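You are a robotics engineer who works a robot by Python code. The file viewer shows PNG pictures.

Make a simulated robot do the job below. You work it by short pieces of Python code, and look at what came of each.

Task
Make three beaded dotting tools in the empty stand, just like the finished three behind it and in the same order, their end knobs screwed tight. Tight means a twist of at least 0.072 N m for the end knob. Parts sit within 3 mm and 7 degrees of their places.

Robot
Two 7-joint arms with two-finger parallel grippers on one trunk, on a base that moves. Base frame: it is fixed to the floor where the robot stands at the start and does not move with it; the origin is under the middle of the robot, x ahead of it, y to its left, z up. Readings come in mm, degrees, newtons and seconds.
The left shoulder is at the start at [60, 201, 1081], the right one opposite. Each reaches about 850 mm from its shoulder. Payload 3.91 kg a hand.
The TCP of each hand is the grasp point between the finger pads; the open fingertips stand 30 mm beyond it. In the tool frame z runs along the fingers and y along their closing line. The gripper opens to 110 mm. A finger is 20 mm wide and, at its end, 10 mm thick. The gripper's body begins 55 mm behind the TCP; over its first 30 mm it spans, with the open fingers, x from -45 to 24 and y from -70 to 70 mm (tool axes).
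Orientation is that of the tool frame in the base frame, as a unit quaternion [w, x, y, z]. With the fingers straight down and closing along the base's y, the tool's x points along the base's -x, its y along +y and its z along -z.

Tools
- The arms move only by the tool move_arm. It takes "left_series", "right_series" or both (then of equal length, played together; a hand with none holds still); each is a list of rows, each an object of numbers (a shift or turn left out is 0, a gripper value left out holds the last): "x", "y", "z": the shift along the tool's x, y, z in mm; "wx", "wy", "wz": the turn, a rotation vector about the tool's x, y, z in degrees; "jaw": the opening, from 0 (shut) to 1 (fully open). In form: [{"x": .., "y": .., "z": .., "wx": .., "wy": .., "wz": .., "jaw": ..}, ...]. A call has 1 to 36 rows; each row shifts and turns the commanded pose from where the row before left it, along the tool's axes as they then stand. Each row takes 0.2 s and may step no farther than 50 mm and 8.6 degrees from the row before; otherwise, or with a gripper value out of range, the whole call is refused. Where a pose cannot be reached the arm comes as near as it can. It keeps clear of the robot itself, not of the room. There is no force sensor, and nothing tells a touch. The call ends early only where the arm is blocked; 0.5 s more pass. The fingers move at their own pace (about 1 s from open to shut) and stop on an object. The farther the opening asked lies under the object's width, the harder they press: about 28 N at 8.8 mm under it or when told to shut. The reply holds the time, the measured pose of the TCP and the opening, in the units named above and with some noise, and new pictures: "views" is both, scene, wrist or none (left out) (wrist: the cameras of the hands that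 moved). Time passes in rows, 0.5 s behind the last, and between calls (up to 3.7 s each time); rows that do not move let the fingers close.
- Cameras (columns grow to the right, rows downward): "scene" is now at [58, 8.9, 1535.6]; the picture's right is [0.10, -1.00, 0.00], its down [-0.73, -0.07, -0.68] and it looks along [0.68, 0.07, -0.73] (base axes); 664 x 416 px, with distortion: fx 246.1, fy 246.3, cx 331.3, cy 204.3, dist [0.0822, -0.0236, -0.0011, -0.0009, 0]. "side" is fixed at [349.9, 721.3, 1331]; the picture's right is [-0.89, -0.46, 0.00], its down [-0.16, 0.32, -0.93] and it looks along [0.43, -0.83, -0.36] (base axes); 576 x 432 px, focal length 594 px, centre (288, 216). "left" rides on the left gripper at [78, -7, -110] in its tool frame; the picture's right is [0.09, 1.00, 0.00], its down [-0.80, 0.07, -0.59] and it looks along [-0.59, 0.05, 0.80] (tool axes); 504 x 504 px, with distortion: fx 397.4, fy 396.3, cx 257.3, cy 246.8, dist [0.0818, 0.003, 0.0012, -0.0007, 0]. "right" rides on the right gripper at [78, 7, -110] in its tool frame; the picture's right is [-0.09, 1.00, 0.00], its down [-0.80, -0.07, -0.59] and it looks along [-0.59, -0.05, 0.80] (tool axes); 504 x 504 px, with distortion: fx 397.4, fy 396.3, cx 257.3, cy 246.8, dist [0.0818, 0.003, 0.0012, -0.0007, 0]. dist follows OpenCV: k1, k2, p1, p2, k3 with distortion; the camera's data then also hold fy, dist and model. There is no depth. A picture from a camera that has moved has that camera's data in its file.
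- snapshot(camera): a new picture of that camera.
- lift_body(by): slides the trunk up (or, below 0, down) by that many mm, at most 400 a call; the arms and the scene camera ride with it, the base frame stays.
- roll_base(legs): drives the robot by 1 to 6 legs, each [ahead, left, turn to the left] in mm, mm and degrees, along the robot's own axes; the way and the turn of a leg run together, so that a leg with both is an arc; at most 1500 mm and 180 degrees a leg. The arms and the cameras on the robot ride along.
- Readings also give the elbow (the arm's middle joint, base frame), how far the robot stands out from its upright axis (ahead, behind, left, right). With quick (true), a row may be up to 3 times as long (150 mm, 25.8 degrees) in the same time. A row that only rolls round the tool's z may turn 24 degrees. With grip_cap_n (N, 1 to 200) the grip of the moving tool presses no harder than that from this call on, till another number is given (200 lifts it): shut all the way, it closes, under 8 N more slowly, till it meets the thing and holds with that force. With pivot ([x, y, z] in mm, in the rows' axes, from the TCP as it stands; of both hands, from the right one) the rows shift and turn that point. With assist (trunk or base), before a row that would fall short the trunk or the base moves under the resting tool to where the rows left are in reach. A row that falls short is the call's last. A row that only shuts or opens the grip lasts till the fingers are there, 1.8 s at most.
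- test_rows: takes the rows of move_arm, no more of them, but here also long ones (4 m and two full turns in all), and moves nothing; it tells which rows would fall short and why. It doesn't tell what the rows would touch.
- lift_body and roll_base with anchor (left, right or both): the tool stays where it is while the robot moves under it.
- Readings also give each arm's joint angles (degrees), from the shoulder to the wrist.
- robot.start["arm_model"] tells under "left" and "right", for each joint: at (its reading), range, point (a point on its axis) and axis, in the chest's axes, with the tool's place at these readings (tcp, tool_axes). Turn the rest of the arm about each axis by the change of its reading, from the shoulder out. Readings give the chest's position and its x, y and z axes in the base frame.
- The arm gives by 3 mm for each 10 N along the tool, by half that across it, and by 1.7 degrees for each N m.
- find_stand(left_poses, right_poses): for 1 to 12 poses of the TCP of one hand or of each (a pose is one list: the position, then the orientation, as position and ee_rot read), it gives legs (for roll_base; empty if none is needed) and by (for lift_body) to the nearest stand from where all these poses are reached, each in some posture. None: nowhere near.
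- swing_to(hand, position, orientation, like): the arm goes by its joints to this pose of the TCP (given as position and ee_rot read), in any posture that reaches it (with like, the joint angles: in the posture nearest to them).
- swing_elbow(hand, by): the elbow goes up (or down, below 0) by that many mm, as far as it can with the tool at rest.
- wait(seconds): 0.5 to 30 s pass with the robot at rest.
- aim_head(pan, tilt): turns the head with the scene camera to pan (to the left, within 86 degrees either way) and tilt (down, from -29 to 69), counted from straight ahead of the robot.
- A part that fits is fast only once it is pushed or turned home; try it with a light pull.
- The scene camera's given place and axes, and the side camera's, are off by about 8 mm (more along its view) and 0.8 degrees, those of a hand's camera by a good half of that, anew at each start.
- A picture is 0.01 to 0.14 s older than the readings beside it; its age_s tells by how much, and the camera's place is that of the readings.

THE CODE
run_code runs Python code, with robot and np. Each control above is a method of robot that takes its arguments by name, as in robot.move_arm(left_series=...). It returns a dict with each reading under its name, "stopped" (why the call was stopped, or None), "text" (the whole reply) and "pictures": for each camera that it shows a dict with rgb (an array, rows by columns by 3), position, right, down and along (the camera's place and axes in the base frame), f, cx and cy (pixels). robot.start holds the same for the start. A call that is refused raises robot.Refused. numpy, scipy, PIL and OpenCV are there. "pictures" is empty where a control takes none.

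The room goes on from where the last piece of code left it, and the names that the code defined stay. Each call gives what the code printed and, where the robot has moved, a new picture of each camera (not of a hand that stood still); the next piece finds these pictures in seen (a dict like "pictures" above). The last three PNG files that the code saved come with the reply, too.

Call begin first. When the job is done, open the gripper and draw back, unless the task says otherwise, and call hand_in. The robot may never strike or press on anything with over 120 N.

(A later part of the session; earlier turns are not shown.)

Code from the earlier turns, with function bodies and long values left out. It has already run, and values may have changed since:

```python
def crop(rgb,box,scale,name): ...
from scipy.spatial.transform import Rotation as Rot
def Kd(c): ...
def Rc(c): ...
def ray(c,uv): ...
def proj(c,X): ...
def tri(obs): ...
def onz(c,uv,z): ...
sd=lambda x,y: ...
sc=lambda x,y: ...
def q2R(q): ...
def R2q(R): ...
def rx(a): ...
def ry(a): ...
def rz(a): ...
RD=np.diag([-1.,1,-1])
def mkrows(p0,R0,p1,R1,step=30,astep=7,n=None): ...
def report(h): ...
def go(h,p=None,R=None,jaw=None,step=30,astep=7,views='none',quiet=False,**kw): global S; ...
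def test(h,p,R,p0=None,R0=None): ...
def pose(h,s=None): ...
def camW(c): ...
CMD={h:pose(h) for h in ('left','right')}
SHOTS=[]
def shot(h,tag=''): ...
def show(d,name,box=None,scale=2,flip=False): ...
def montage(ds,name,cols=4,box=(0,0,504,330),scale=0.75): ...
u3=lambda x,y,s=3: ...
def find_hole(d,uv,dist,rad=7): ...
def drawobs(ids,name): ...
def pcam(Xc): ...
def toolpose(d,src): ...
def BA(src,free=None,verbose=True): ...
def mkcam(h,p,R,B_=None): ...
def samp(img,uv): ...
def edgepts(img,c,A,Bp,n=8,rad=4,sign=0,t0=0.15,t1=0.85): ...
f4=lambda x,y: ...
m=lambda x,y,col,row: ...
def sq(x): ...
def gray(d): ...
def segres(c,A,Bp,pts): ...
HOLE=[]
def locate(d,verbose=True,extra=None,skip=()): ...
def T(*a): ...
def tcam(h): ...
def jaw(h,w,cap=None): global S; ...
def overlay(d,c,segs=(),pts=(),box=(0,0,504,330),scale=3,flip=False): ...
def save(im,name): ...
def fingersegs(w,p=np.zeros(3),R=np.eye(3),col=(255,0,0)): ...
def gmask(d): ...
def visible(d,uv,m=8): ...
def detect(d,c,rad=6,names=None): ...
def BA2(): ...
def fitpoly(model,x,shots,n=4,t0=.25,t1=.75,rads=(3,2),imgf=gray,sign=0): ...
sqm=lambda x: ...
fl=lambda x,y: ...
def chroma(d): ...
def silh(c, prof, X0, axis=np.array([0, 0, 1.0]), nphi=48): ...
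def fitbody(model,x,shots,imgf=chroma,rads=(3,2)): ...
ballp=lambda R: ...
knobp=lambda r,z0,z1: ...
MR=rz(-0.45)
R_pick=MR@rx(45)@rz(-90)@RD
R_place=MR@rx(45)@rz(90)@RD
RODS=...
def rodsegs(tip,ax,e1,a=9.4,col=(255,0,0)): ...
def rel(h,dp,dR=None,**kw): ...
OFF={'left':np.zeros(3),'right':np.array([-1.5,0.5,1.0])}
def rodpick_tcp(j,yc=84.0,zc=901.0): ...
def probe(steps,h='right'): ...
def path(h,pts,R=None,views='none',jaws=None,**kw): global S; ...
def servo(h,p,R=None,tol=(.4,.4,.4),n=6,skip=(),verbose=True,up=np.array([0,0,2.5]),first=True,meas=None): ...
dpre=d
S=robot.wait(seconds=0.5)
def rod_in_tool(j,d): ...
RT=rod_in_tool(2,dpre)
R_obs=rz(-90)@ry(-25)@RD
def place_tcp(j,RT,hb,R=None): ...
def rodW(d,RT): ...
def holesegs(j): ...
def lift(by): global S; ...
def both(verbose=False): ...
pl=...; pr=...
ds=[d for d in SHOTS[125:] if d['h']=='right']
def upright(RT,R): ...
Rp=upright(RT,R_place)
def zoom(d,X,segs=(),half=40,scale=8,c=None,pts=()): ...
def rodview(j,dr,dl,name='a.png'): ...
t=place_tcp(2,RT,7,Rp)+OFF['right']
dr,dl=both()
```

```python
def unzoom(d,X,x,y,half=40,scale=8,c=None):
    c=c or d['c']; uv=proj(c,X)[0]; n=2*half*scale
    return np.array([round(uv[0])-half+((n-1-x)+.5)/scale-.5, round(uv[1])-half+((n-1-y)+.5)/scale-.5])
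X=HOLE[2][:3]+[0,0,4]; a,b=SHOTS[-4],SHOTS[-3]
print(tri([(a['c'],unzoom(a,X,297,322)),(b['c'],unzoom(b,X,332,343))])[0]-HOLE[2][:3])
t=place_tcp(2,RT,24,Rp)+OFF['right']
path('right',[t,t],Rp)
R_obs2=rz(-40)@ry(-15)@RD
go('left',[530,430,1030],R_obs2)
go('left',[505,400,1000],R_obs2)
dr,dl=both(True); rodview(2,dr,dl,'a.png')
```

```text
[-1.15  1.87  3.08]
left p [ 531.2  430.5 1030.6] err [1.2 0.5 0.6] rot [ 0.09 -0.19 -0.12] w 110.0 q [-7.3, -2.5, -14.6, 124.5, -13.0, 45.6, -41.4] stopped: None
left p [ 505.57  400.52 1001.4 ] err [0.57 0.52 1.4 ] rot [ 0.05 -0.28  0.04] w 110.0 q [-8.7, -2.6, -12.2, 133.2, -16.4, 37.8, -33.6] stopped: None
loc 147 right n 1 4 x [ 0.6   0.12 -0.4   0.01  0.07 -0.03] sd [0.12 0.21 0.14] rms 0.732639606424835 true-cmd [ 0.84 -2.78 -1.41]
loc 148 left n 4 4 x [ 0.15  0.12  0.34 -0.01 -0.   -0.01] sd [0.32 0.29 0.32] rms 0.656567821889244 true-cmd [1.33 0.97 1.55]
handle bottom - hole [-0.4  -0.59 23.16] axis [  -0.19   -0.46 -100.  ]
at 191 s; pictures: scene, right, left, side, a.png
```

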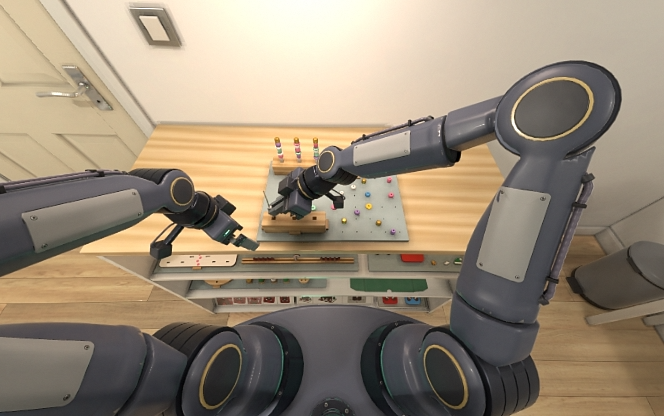

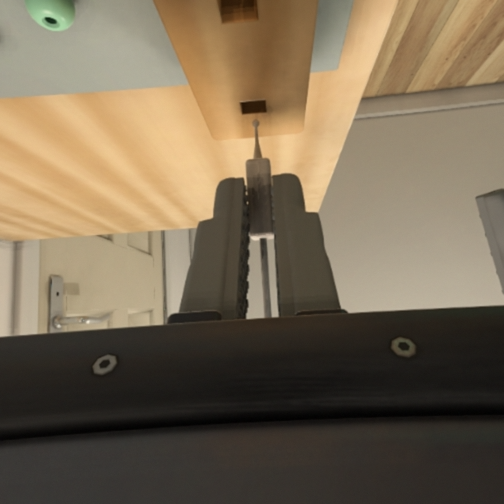

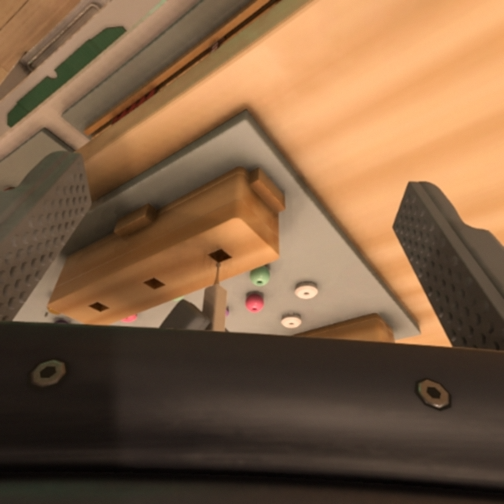

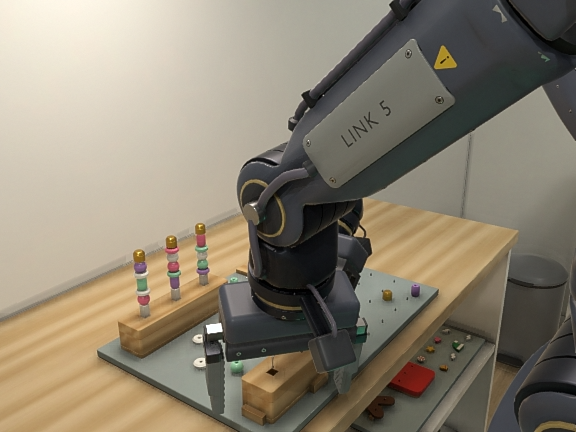

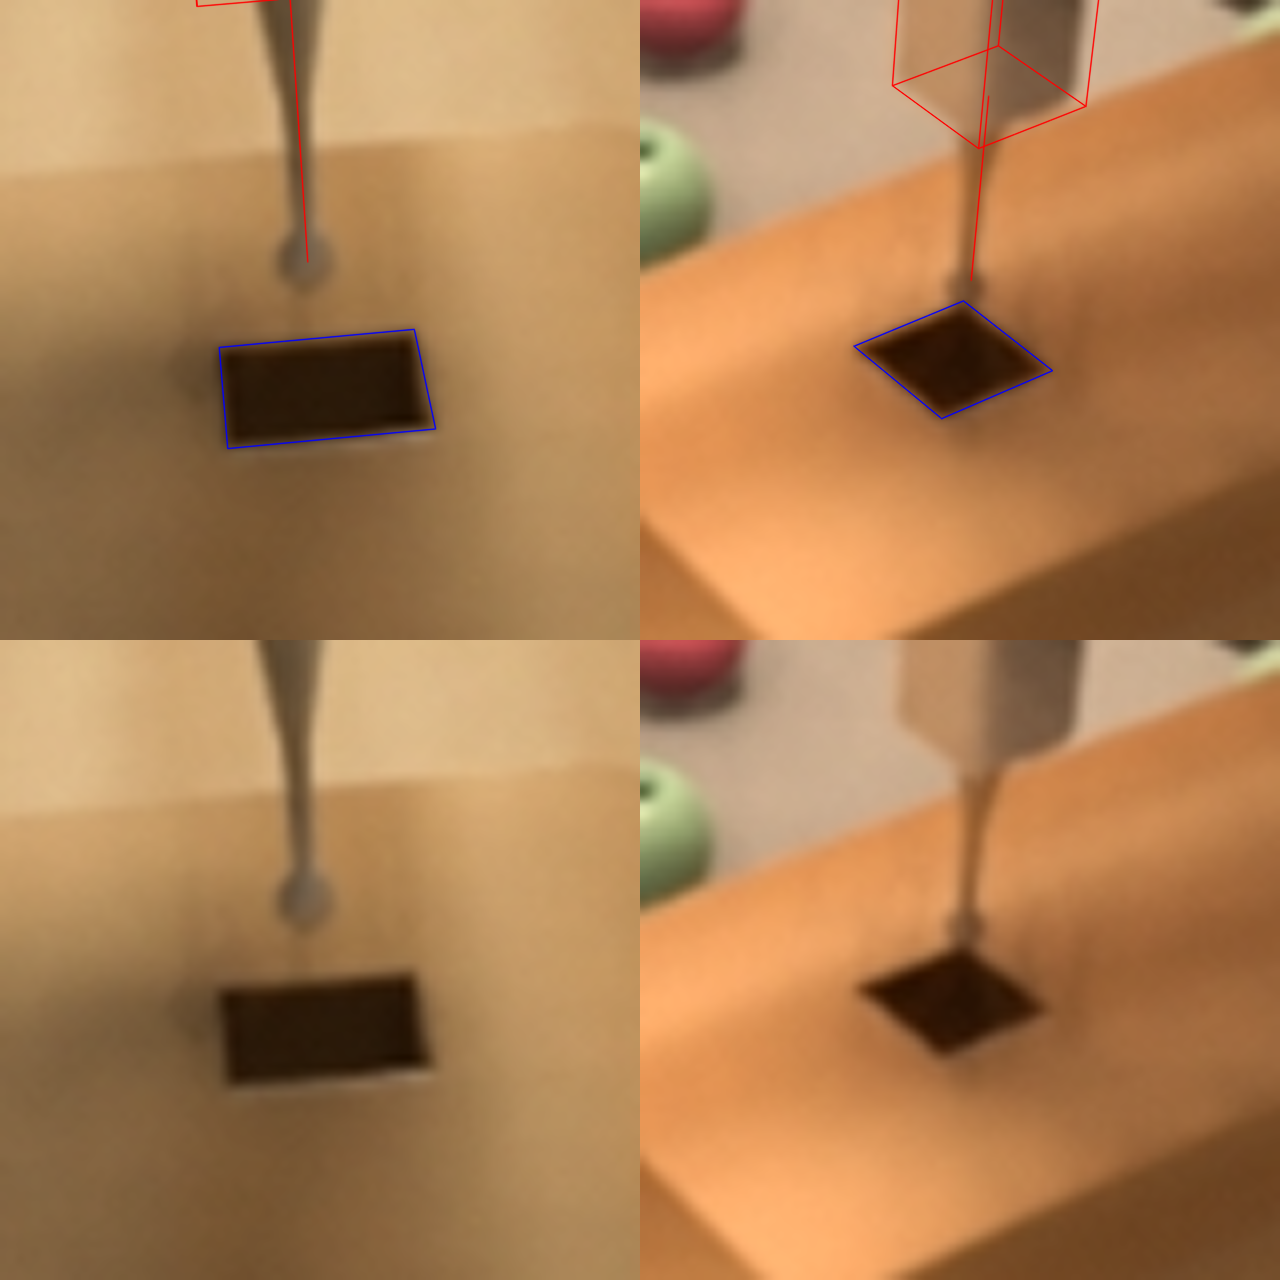

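```python
Xb,e=tri([(dr['c'],unzoom(dr,X,305,262)),(dl['c'],unzoom(dl,X,326,286))])
t,u,_=rodW(dr,RT); print(Xb-HOLE[2][:3],e,Xb-(t+116*u))
corr=dr['true'][1].T@(Xb-(t+116*u)); RTCORR=corr.copy()
RT=(RT[0]+corr,RT[1])
HOLEFREE=[True,True,True]
t=place_tcp(2,RT,2.0,Rp)+OFF['right']+[0.4,0,0.6]
path('right',[t+[0,0,10],t+[0,0,4],t,t],Rp)
dr=shot('right');dl=shot('left');locate(dr,skip=('h2',));locate(dl,skip=('h2',))
rodview(2,dr,dl,'a.png')
```

```text
[-0.54 -0.16  6.91] [np.float64(0.006162459506047068), np.float64(0.00616245950601232)] [-0.1   0.51 -0.25]
loc 149 right n 1 4 x [ 0.9   0.39 -0.79 -0.01  0.28  0.01] sd [0.09 0.26 0.2 ] rms 1.7539932553846458 true-cmd [ 0.77 -2.49 -1.76]
loc 150 left n 4 8 x [-0.13  0.29  0.5  -0.12  0.05  0.03] sd [0.27 0.32 0.32] rms 0.7059880817548747 true-cmd [1.35 0.57 2.06]
handle bottom - hole [-0.16 -0.23  1.46] axis [  -0.45   -0.25 -100.  ]
at 192 s; pictures: scene, right, side, a.png
```

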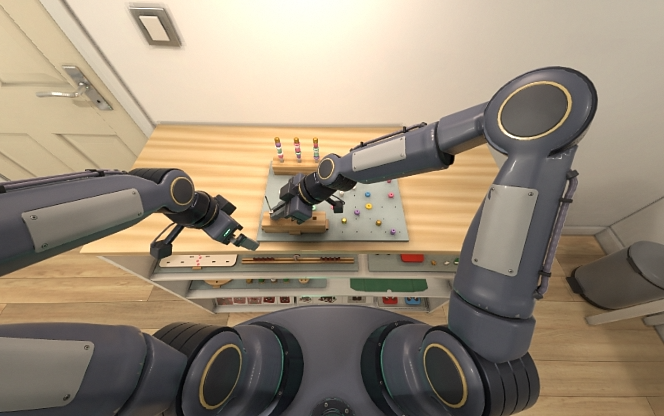

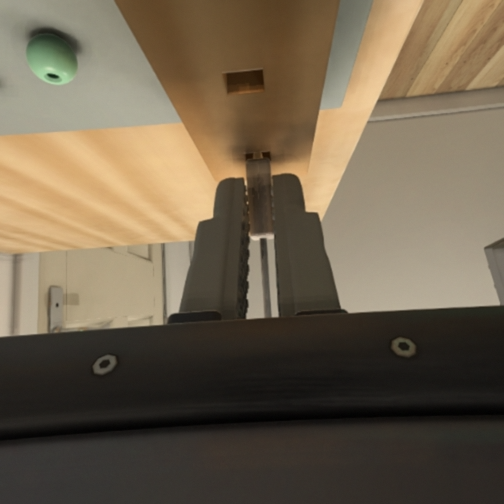

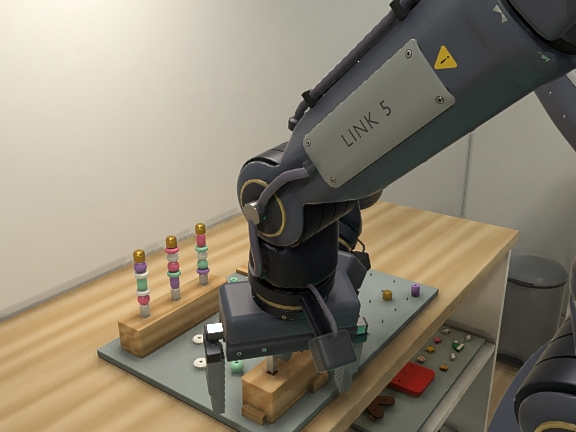

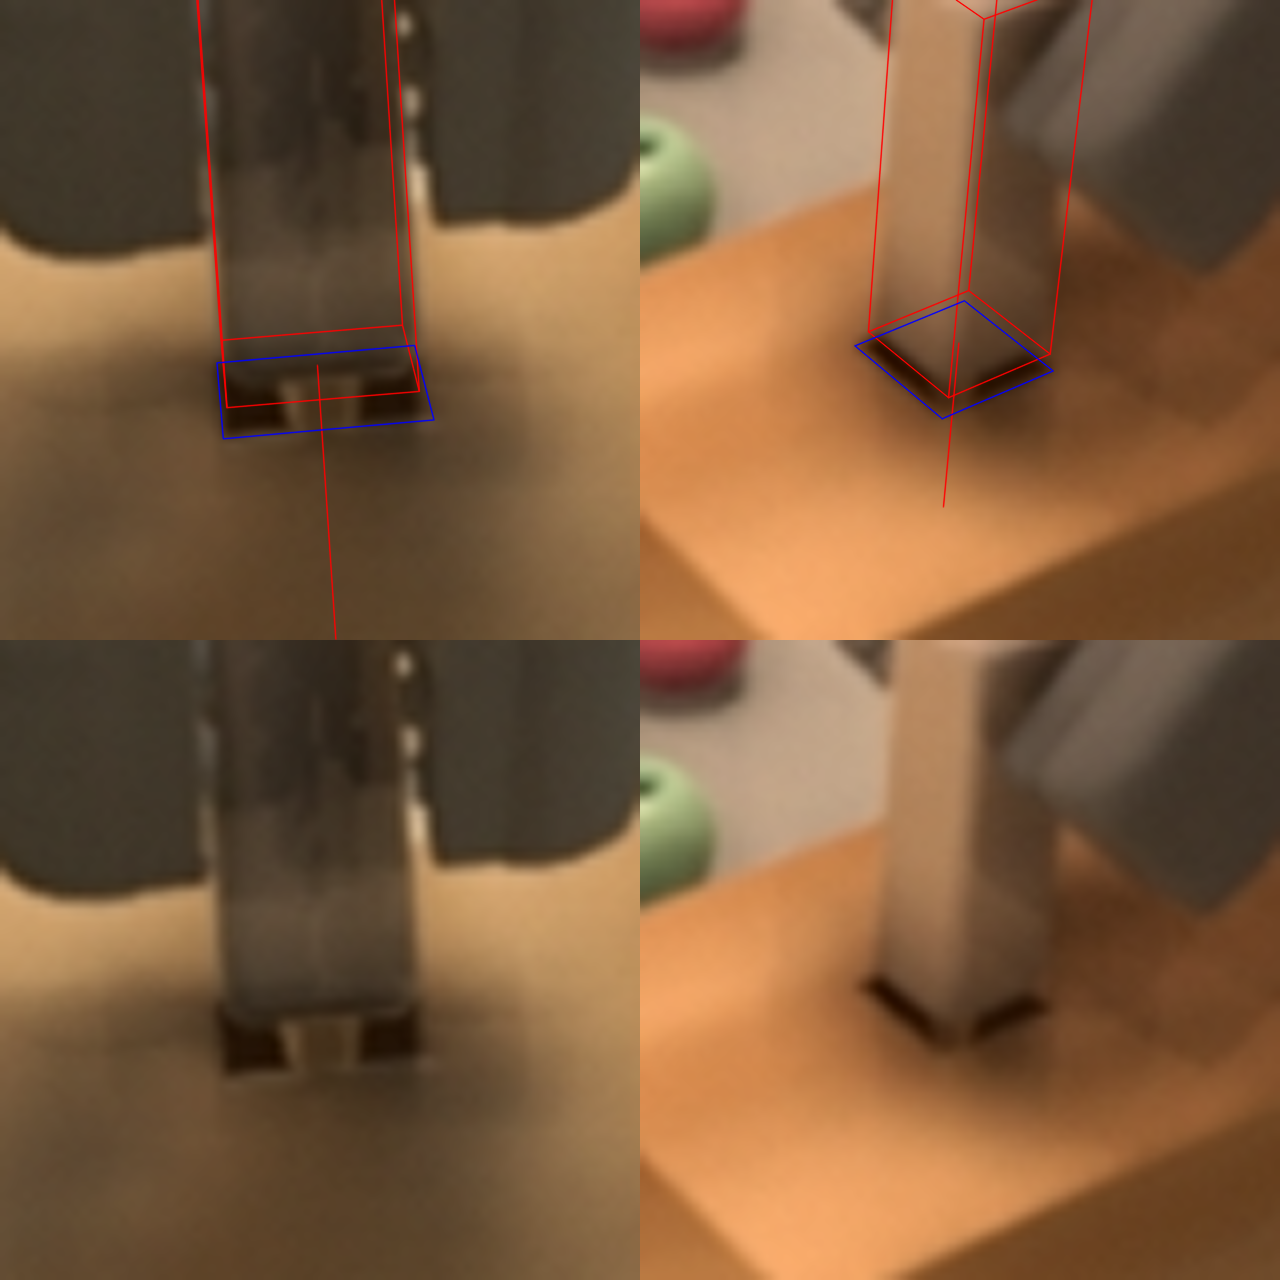

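```python
t=CMD['right'][0].copy()
path('right',[t+[0.1,0.1,-k] for k in (1,2,3,4,5)]+[t+[0.1,0.1,-5]])
dr=shot('right');dl=shot('left');locate(dr,skip=('h2',));locate(dl,skip=('h2',))
rodview(2,dr,dl,'a.png')
```

```text
loc 151 right n 1 4 x [-0.49 -0.51 -0.9  -0.01  0.36 -0.01] sd [0.09 0.25 0.19] rms 1.4548748833253877 true-cmd [ 0.66 -2.23 -0.08]
loc 152 left n 5 8 x [ 0.17  0.71  0.79 -0.06  0.01  0.03] sd [0.27 0.31 0.28] rms 2.0307667254936943 true-cmd [1.14 0.85 2.23]
handle bottom - hole [-0.22  0.09 -1.89] axis [  -0.59   -0.35 -100.  ]
at 194 s; pictures: scene, right, side, a.png
```

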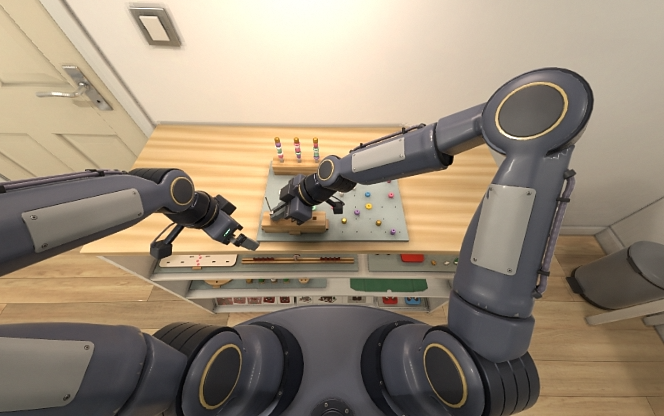

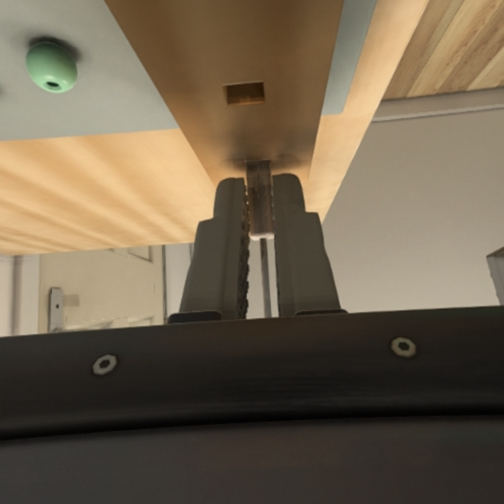

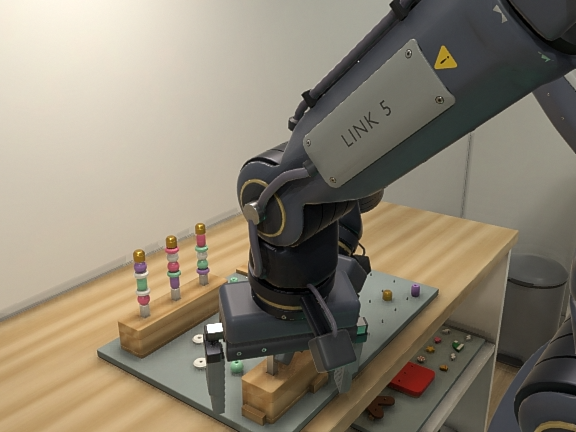

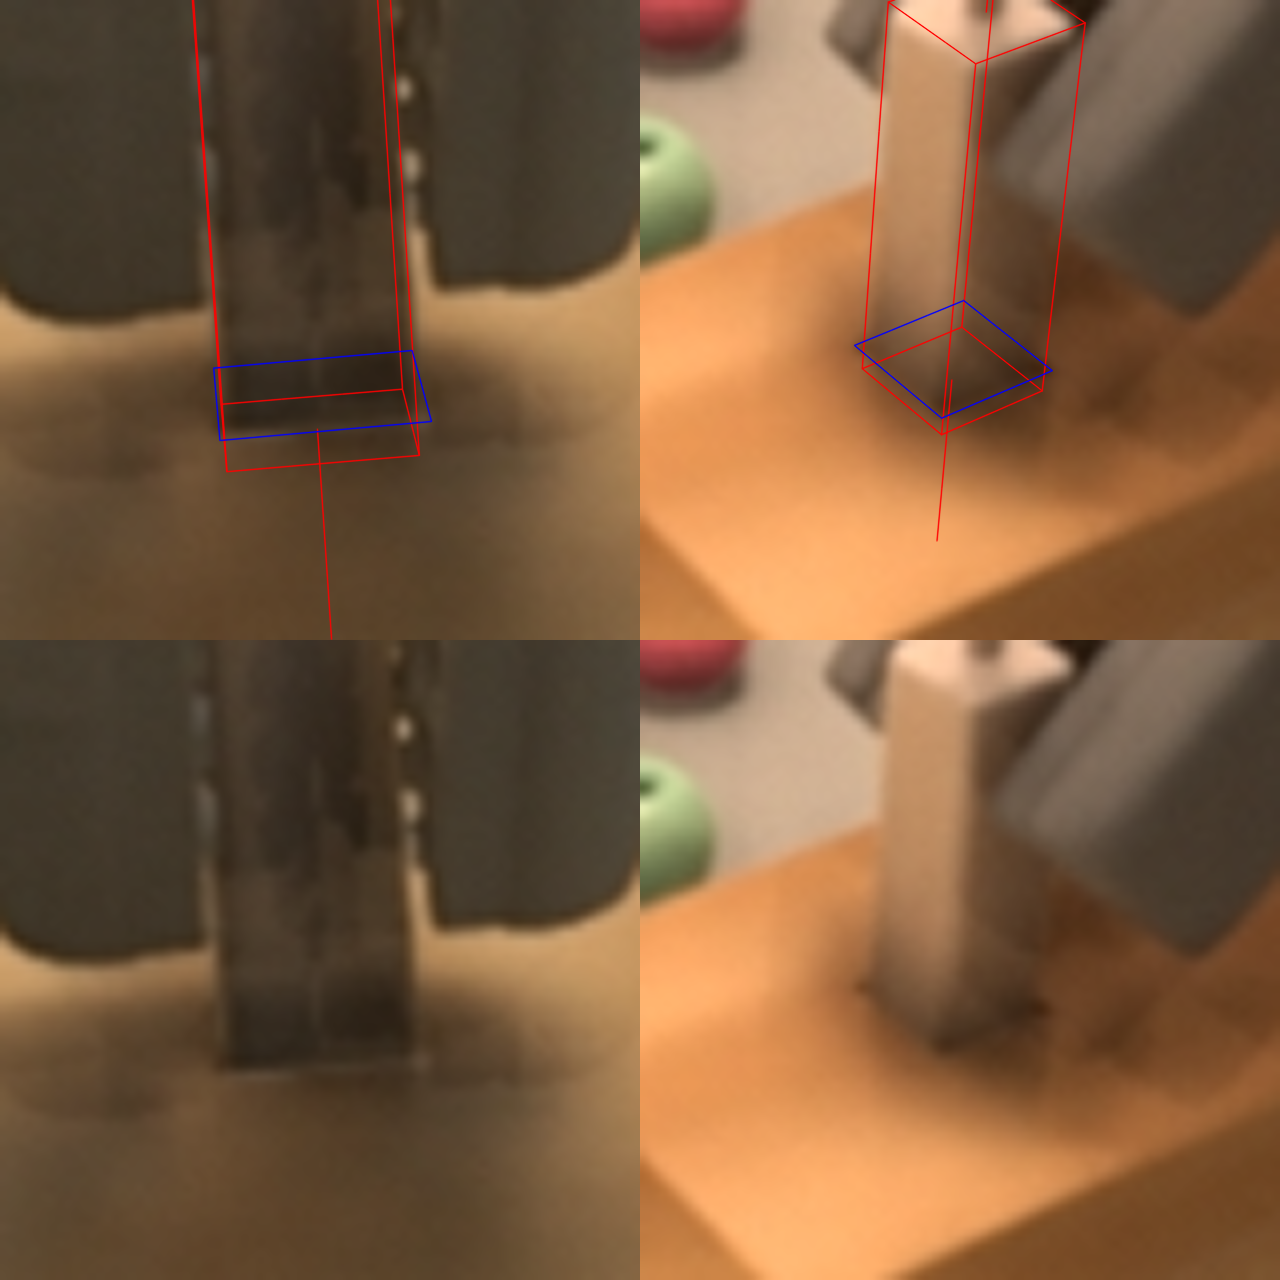

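```python
t=CMD['right'][0].copy()
path('right',[t+[0.1,0,-k] for k in (1,2,3,4,5,6)]+[t+[0.1,0,-6]])
dr=shot('right');dl=shot('left');locate(dr,skip=('h2',));locate(dl,skip=('h2',))
rodview(2,dr,dl,'a.png')
```

```text
loc 153 right n 1 4 x [-0.04 -0.69 -0.54 -0.01  0.47 -0.  ] sd [0.09 0.25 0.15] rms 1.3168689136573777 true-cmd [ 0.8  -2.56  0.22]
loc 154 left n 4 8 x [-0.04  0.73  1.11 -0.05  0.04  0.05] sd [0.27 0.32 0.3 ] rms 0.7039962682692927 true-cmd [1.02 0.95 2.49]
handle bottom - hole [-0.08 -0.3  -7.63] axis [  -0.79   -0.51 -100.  ]
at 195 s; pictures: scene, right, side, a.png
```

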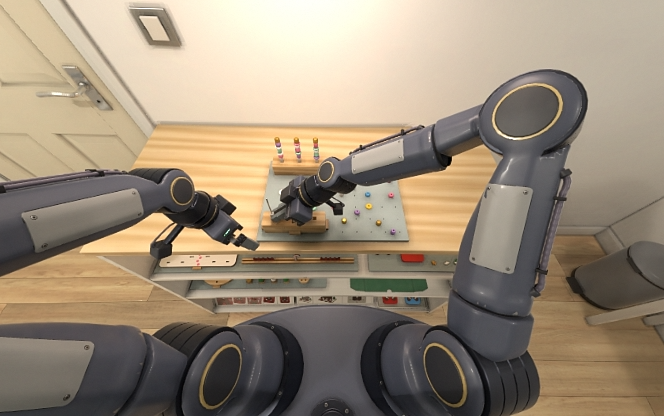

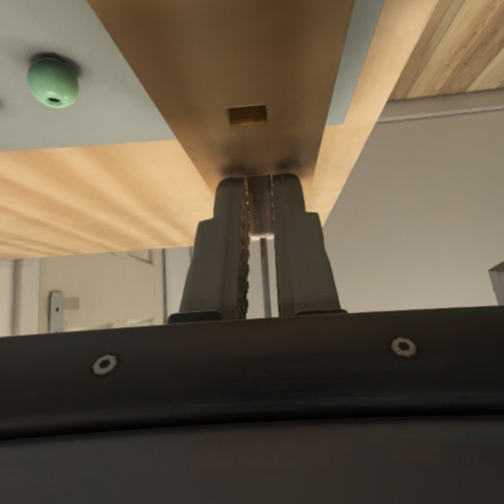

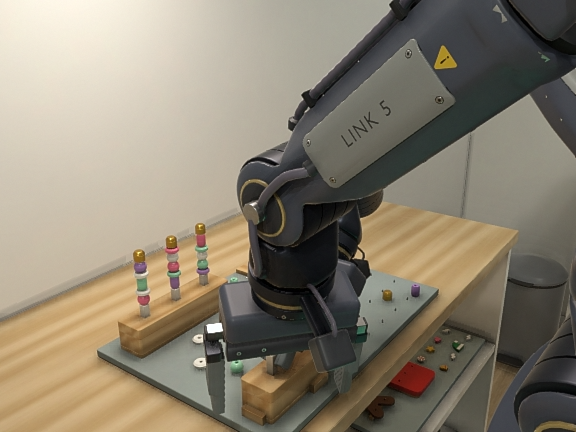

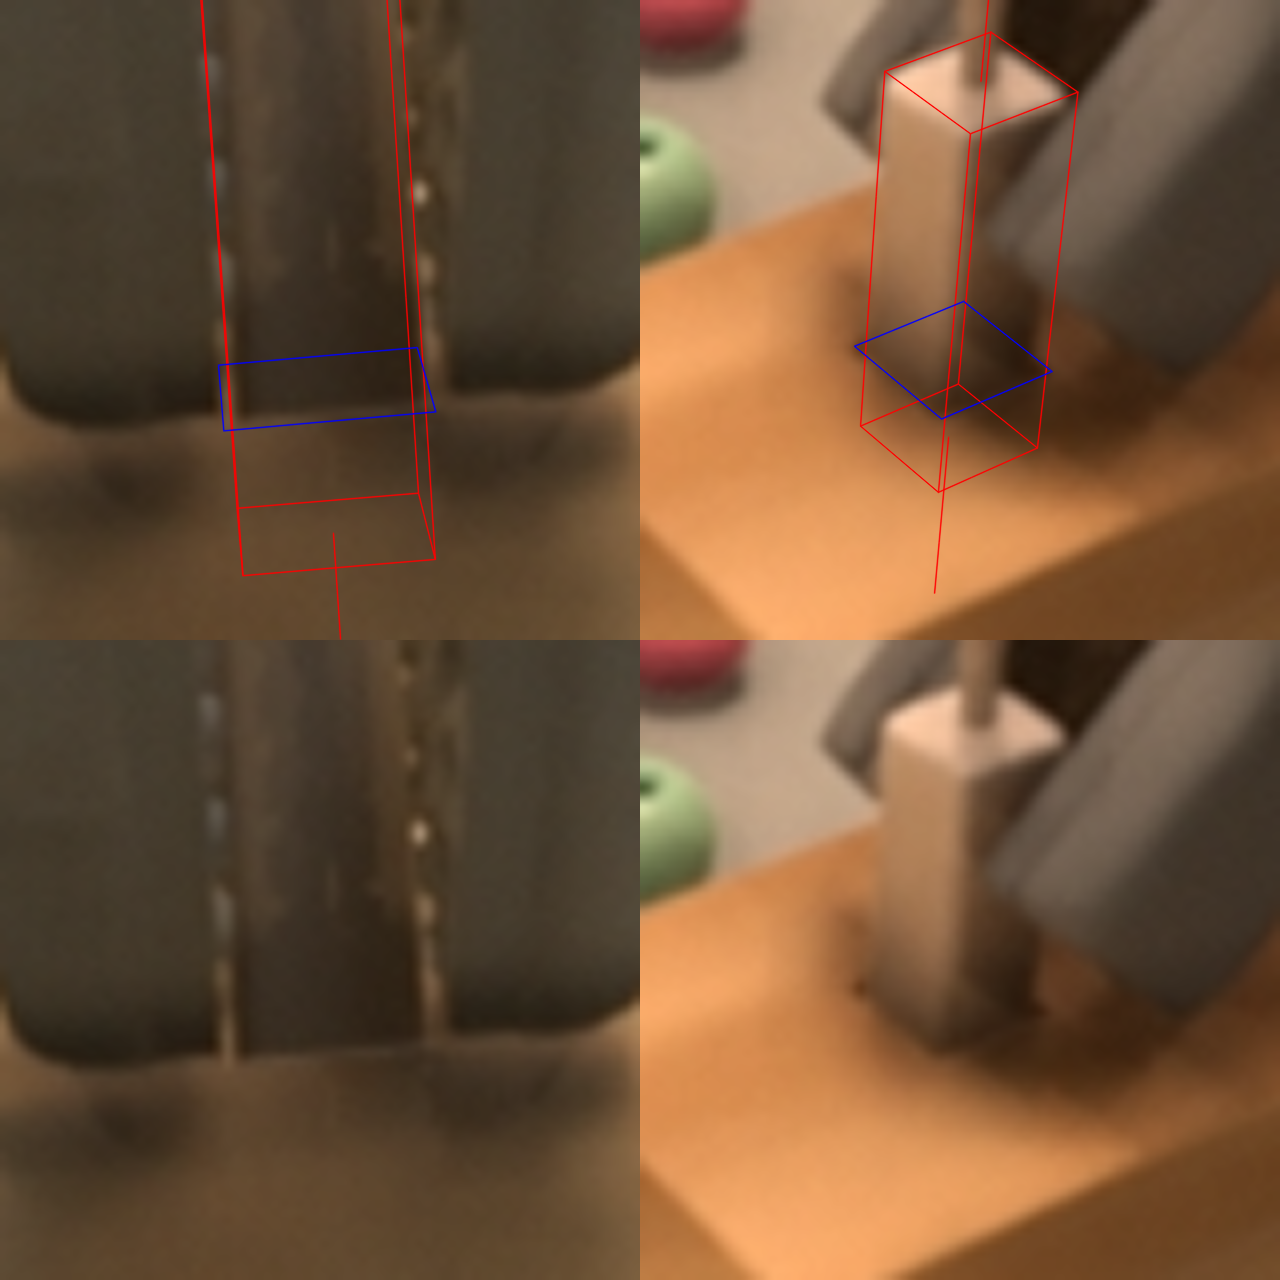

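```python
print(jaw('right',14)); S=robot.wait(seconds=0.5)
dr=shot('right');dl=shot('left');locate(dr,skip=('h2',));locate(dl,skip=('h2',))
X=HOLE[2][:3]
def ticks(X,hs,e=np.array([4.8,0,0]),off=np.zeros(3)): return [(X+off+[0,0,h]-e,X+off+[0,0,h]+e,(255,0,0)) for h in hs]
d44=SHOTS[44]; 
XF=onz(d44['c'],(120+(1379-290+.5)/6-.5,130+(1019-746+.5)/6-.5),933.6); print(XF)
save(np.hstack([zoom(dr,X+[0,0,15],ticks(X,(0,10,15,20),off=np.array([0,-4.8,0])),half=50,scale=5),zoom(dl,X+[0,0,15],ticks(X,(0,10,15,20),off=np.array([0,4.8,0])),half=50,scale=5),zoom(d44,XF+[0,0,15],ticks(XF,(0,10,15,20),e=np.array([0,4.8,0])),half=25,scale=10)]),'a.png')
```

```text
13.6
loc 155 right n 1 4 x [ 0.8   0.35 -0.61  0.01  0.06  0.04] sd [0.08 0.24 0.16] rms 1.9399409769355302 true-cmd [ 1.25 -1.7  -0.72]
loc 156 left n 6 8 x [-0.17  0.86  1.29 -0.04  0.05  0.03] sd [0.28 0.32 0.3 ] rms 2.6695453833825655 true-cmd [0.89 1.08 2.66]
[780.52 327.27 933.6 ]
at 197 s; pictures: scene, right, side, a.png
```

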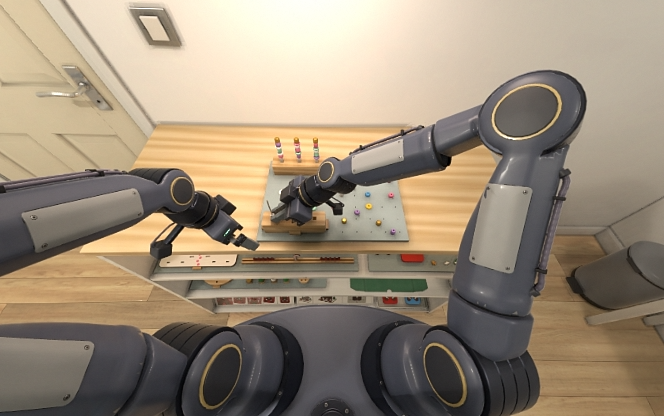

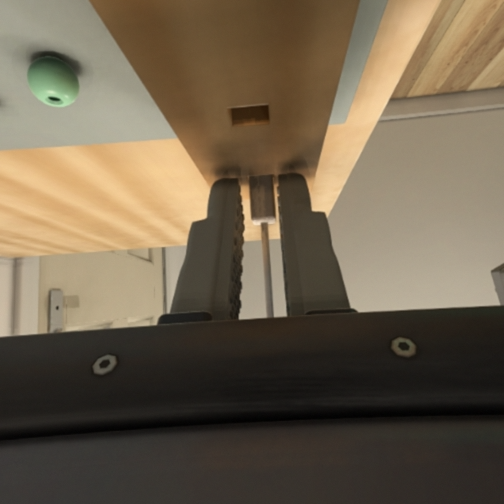

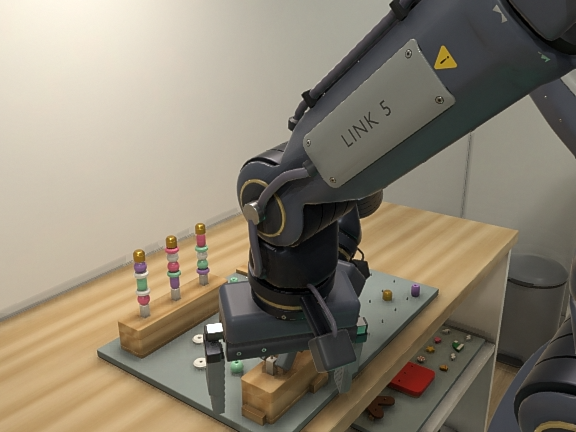

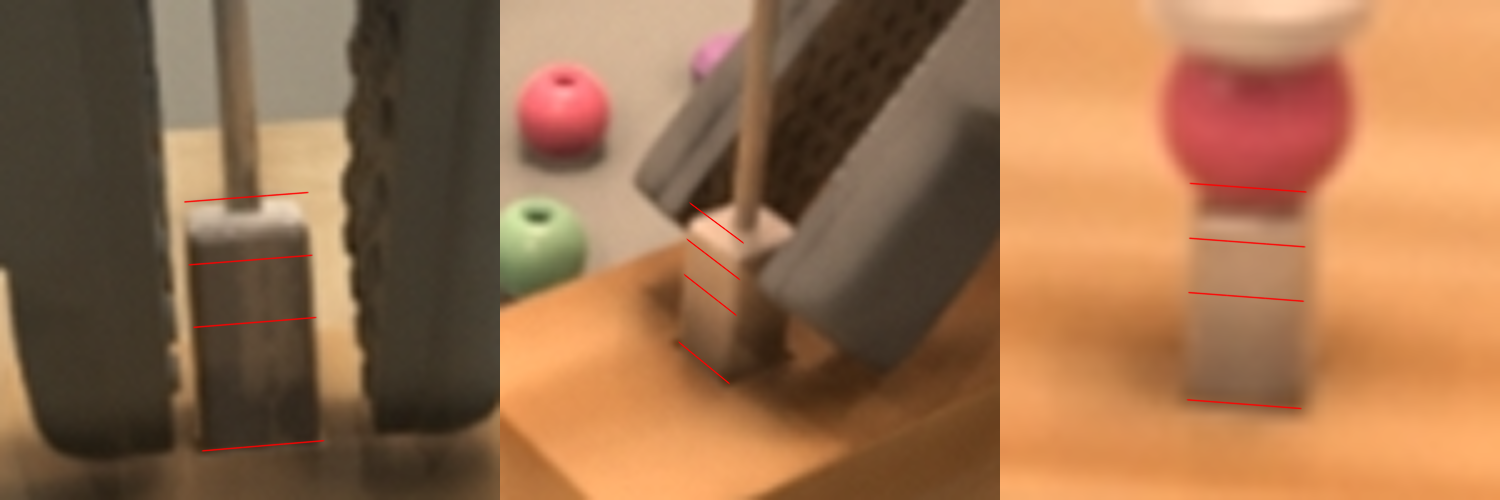

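```python
HOLEFREE=[True,True,False]
OFF_PLACE=OFF['right']+[0.5,0,0.3]
def leave_rod():
    jaw('right',20)
    p=CMD['right'][0].copy()
    path('right',[p+[0,-8,6],p+[0,-25,20],p+[0,-60,55]])
def to_rod(j,w):
    go('right',[600,130,1040],R_place,quiet=True)
    go('right',[620,100,1040],MR@rx(45)@RD,quiet=True)
    go('right',[680,60,1030],R_pick,quiet=True,jaw=w/110)
    p=rodpick_tcp(j); OFF['right']=np.array([-1.1,0,1.3])
    go('right',p+[0,0,40],R_pick,quiet=True)
    return servo('right',p+[0,0,12],tol=(.6,1,1))
leave_rod()
d=to_rod(1,12.6); print(d['w'])
save(overlay(d,d['c'],sum([rodsegs(a,b-a,np.array([1.,0,0]),a=9.6) for a,b in RODS[:2]],[]),box=(150,100,400,330),scale=5),'a.png')
```

```text
servo 157 err [-0.41  0.53 -0.45] rot [-0.05 -0.15  0.31] sd [0.1  0.09 0.14]
12.6
at 209 s; pictures: scene, right, side, a.png
```

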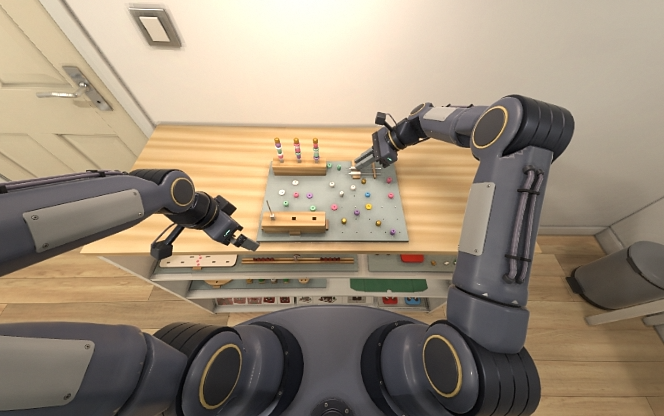

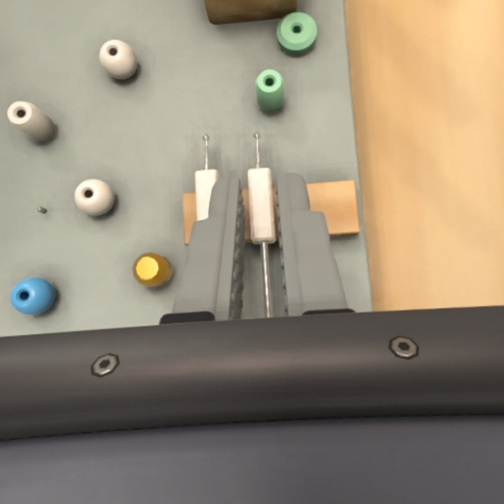

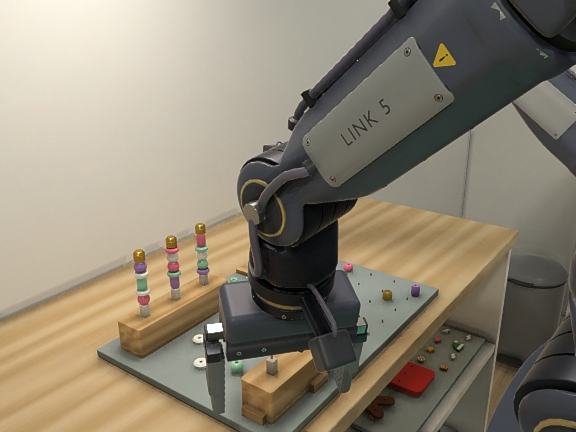

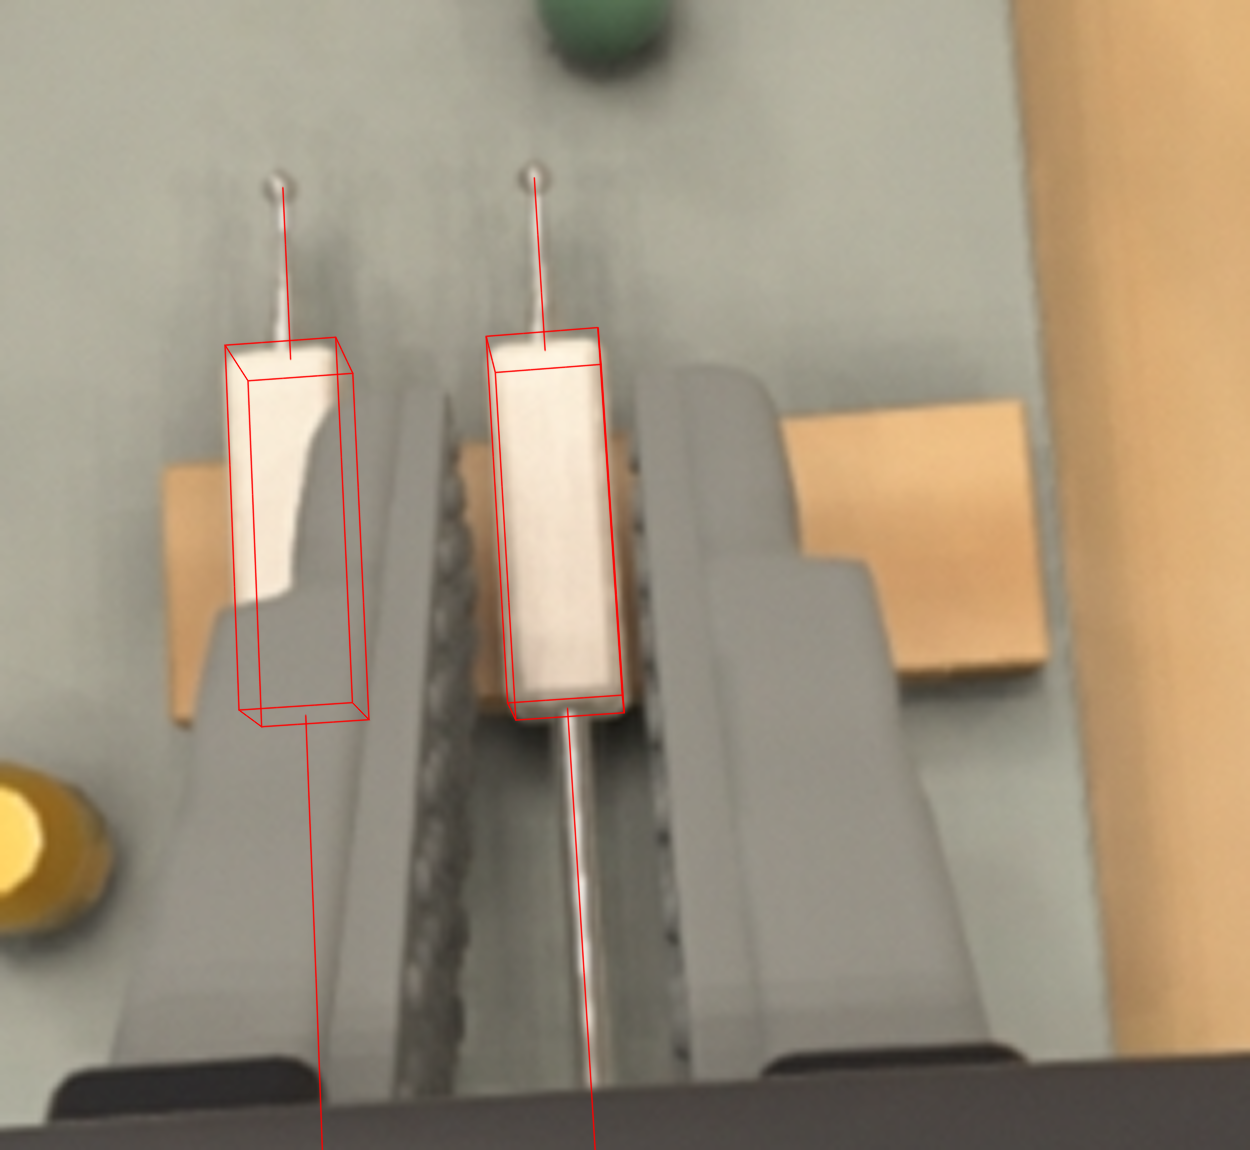

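```python
def grab_rod(j):
    global S,RT,dpre
    p=rodpick_tcp(j)
    OFF['right']=0.5*(OFF['right']+np.array([-1.1,0,1.3]))
    t=p+[0,0,.3]+OFF['right']
    path('right',[t+[0,0,8],t+[0,0,5],t+[0,0,2.5],t,t])
    d=servo('right',p+[0,0,0.3],tol=(.7,1,.7),first=False,up=np.array([0,0,1.5]),n=4); dpre=d
    print(jaw('right',0,cap=15)); S=robot.wait(seconds=0.5); d0=shot('right')
    p=CMD['right'][0]
    path('right',[p+[0,0,3],p+[0,0,8],p+[0,0,20],p+[0,0,45]]); d1=shot('right'); print(S['right_width'])
    RT=rod_in_tool(j,dpre); RT=(RT[0]+RTCORR,RT[1]); print(RT)
    save(np.hstack([overlay(x,tcam('right'),rodsegs(*RT,np.array([0,1.,0]),a=9.6),box=(190,100,340,330),scale=5) for x in (d0,d1)]),'a.png')
grab_rod(1)
```

```text
servo 158 err [-0.15  0.33 -0.59] rot [-0.09 -0.18  0.28] sd [0.11 0.11 0.18]
8.9
8.9
(array([-62.31,   0.11, -25.43]), array([0.71, 0.  , 0.71]))
at 213 s; pictures: scene, right, side, a.png
```

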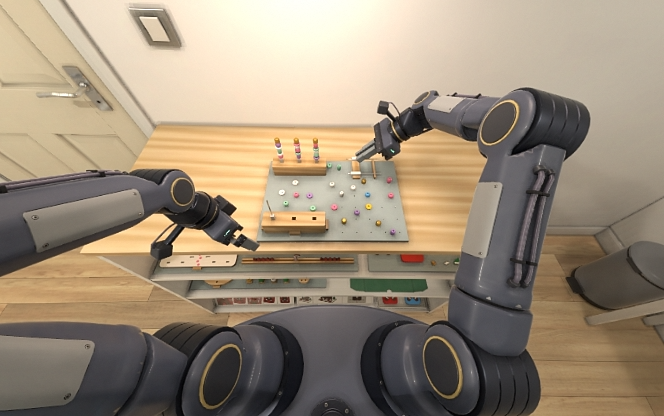

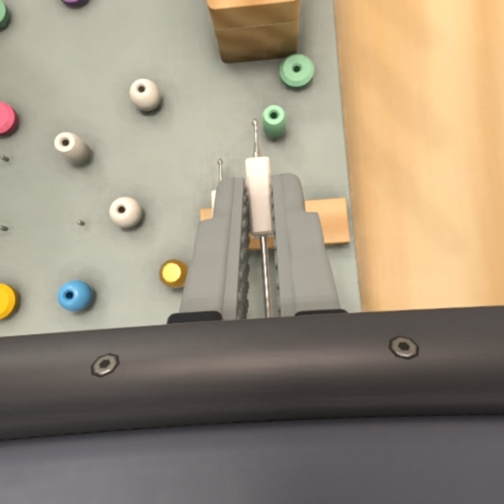

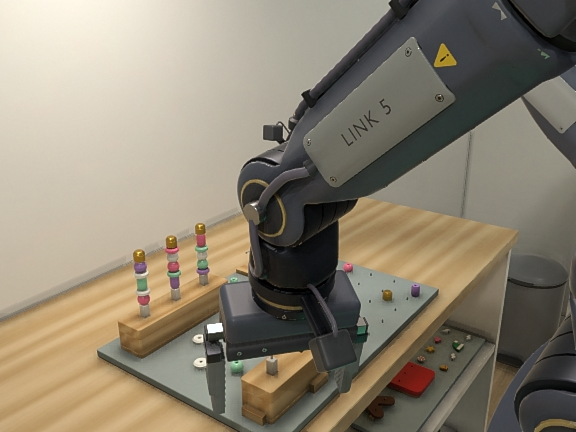

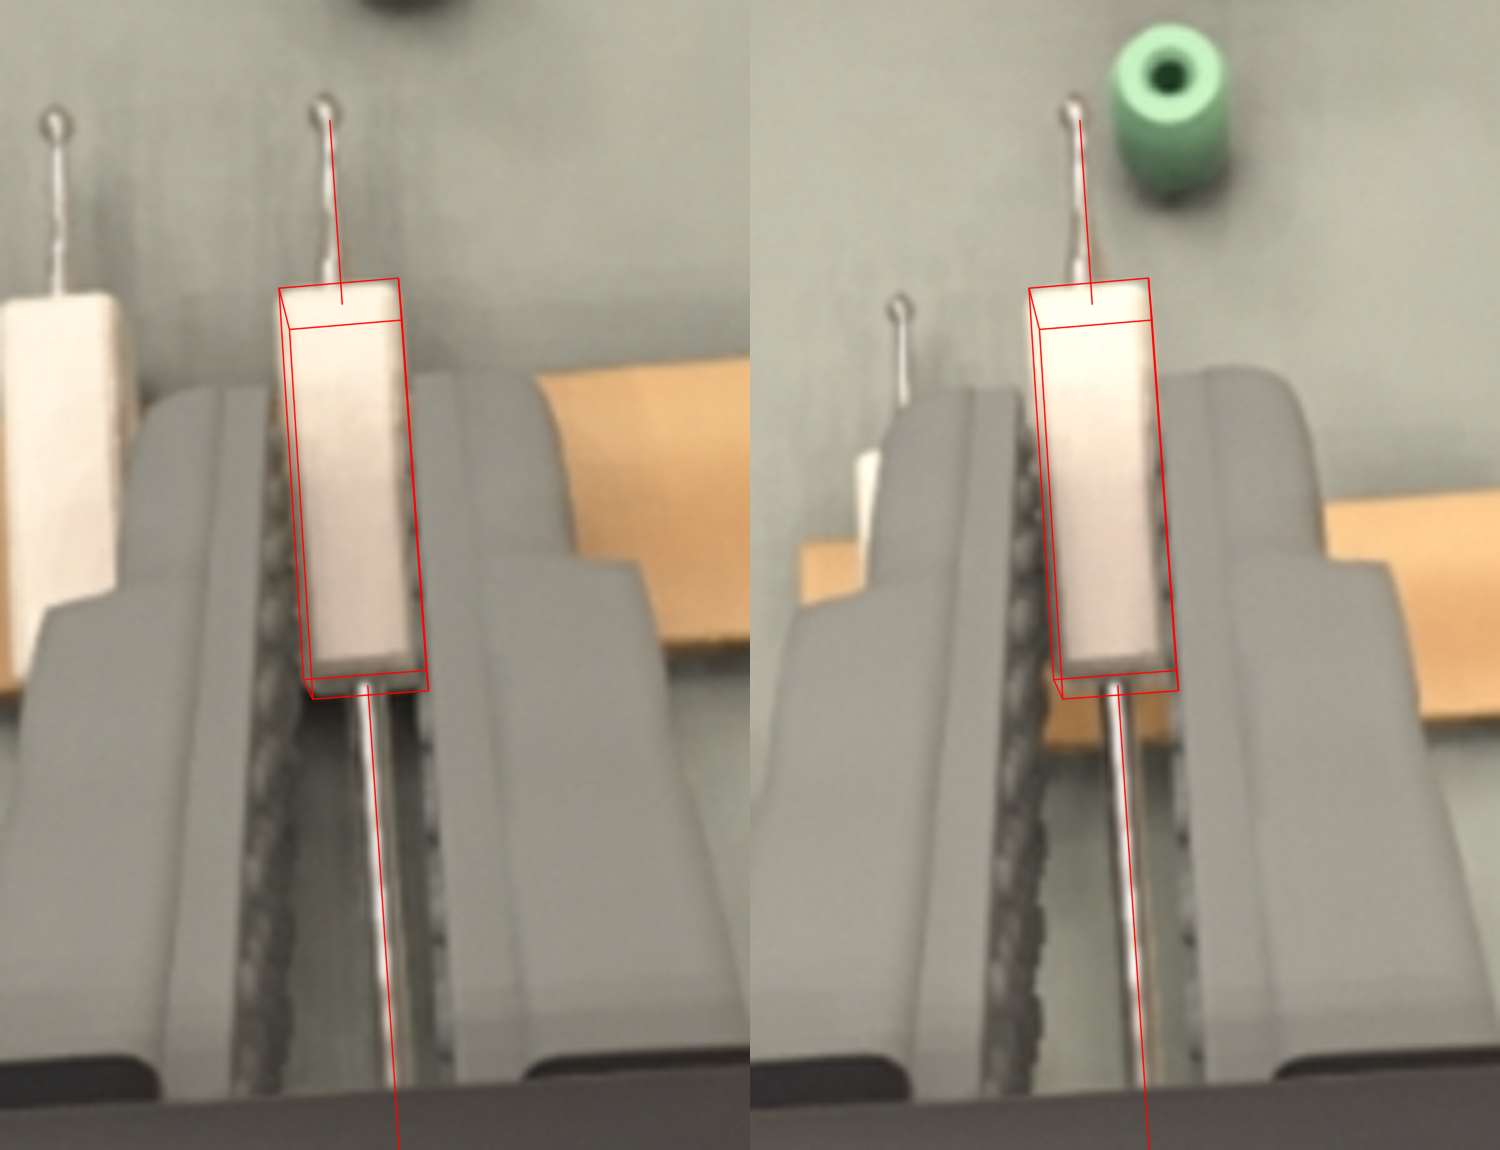

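```python
RT=(RT[0]*[1,0,1]+0.4*RT[1],RT[1])
def carry_rod(j):
    global Rp,dr,dl,X
    go('right',[680,60,1030],R_pick,quiet=True)
    go('right',[620,100,1040],MR@rx(45)@RD,quiet=True)
    go('right',[600,130,1040],R_place,quiet=True)
    Rp=upright(RT,R_place); OFF['right']=OFF_PLACE.copy()
    go('right',place_tcp(j,RT,45,Rp),Rp,quiet=True)
    t=place_tcp(j,RT,25,Rp)+OFF['right']; path('right',[t+[0,0,5],t,t])
    dr,dl=both(True); rodview(j,dr,dl); X=HOLE[j][:3]+[0,0,4]
go('left',[500,350,1000],R_obs2)
carry_rod(1)
```

```text
left p [ 500.19  352.69 1000.2 ] err [0.19 2.69 0.2 ] rot [ 0.3  -0.23  0.06] w 110.0 q [-13.8, -0.3, -6.0, 135.6, -20.4, 35.8, -18.6] stopped: None
loc 161 right n 3 4 x [ 0.27  0.19 -0.29  0.   -0.02 -0.  ] sd [0.1  0.22 0.14] rms 0.5275642251962815 true-cmd [ 1.43 -2.4  -0.43]
loc 162 left n 5 8 x [-0.22  0.01  0.48 -0.03  0.09  0.07] sd [0.25 0.26 0.26] rms 0.5842370185022702 true-cmd [0.48 2.73 1.35]
handle bottom - hole [ 0.66 -0.03 25.56] axis [  -0.24    0.03 -100.  ]
at 223 s; pictures: scene, right, left, side, a.png
```

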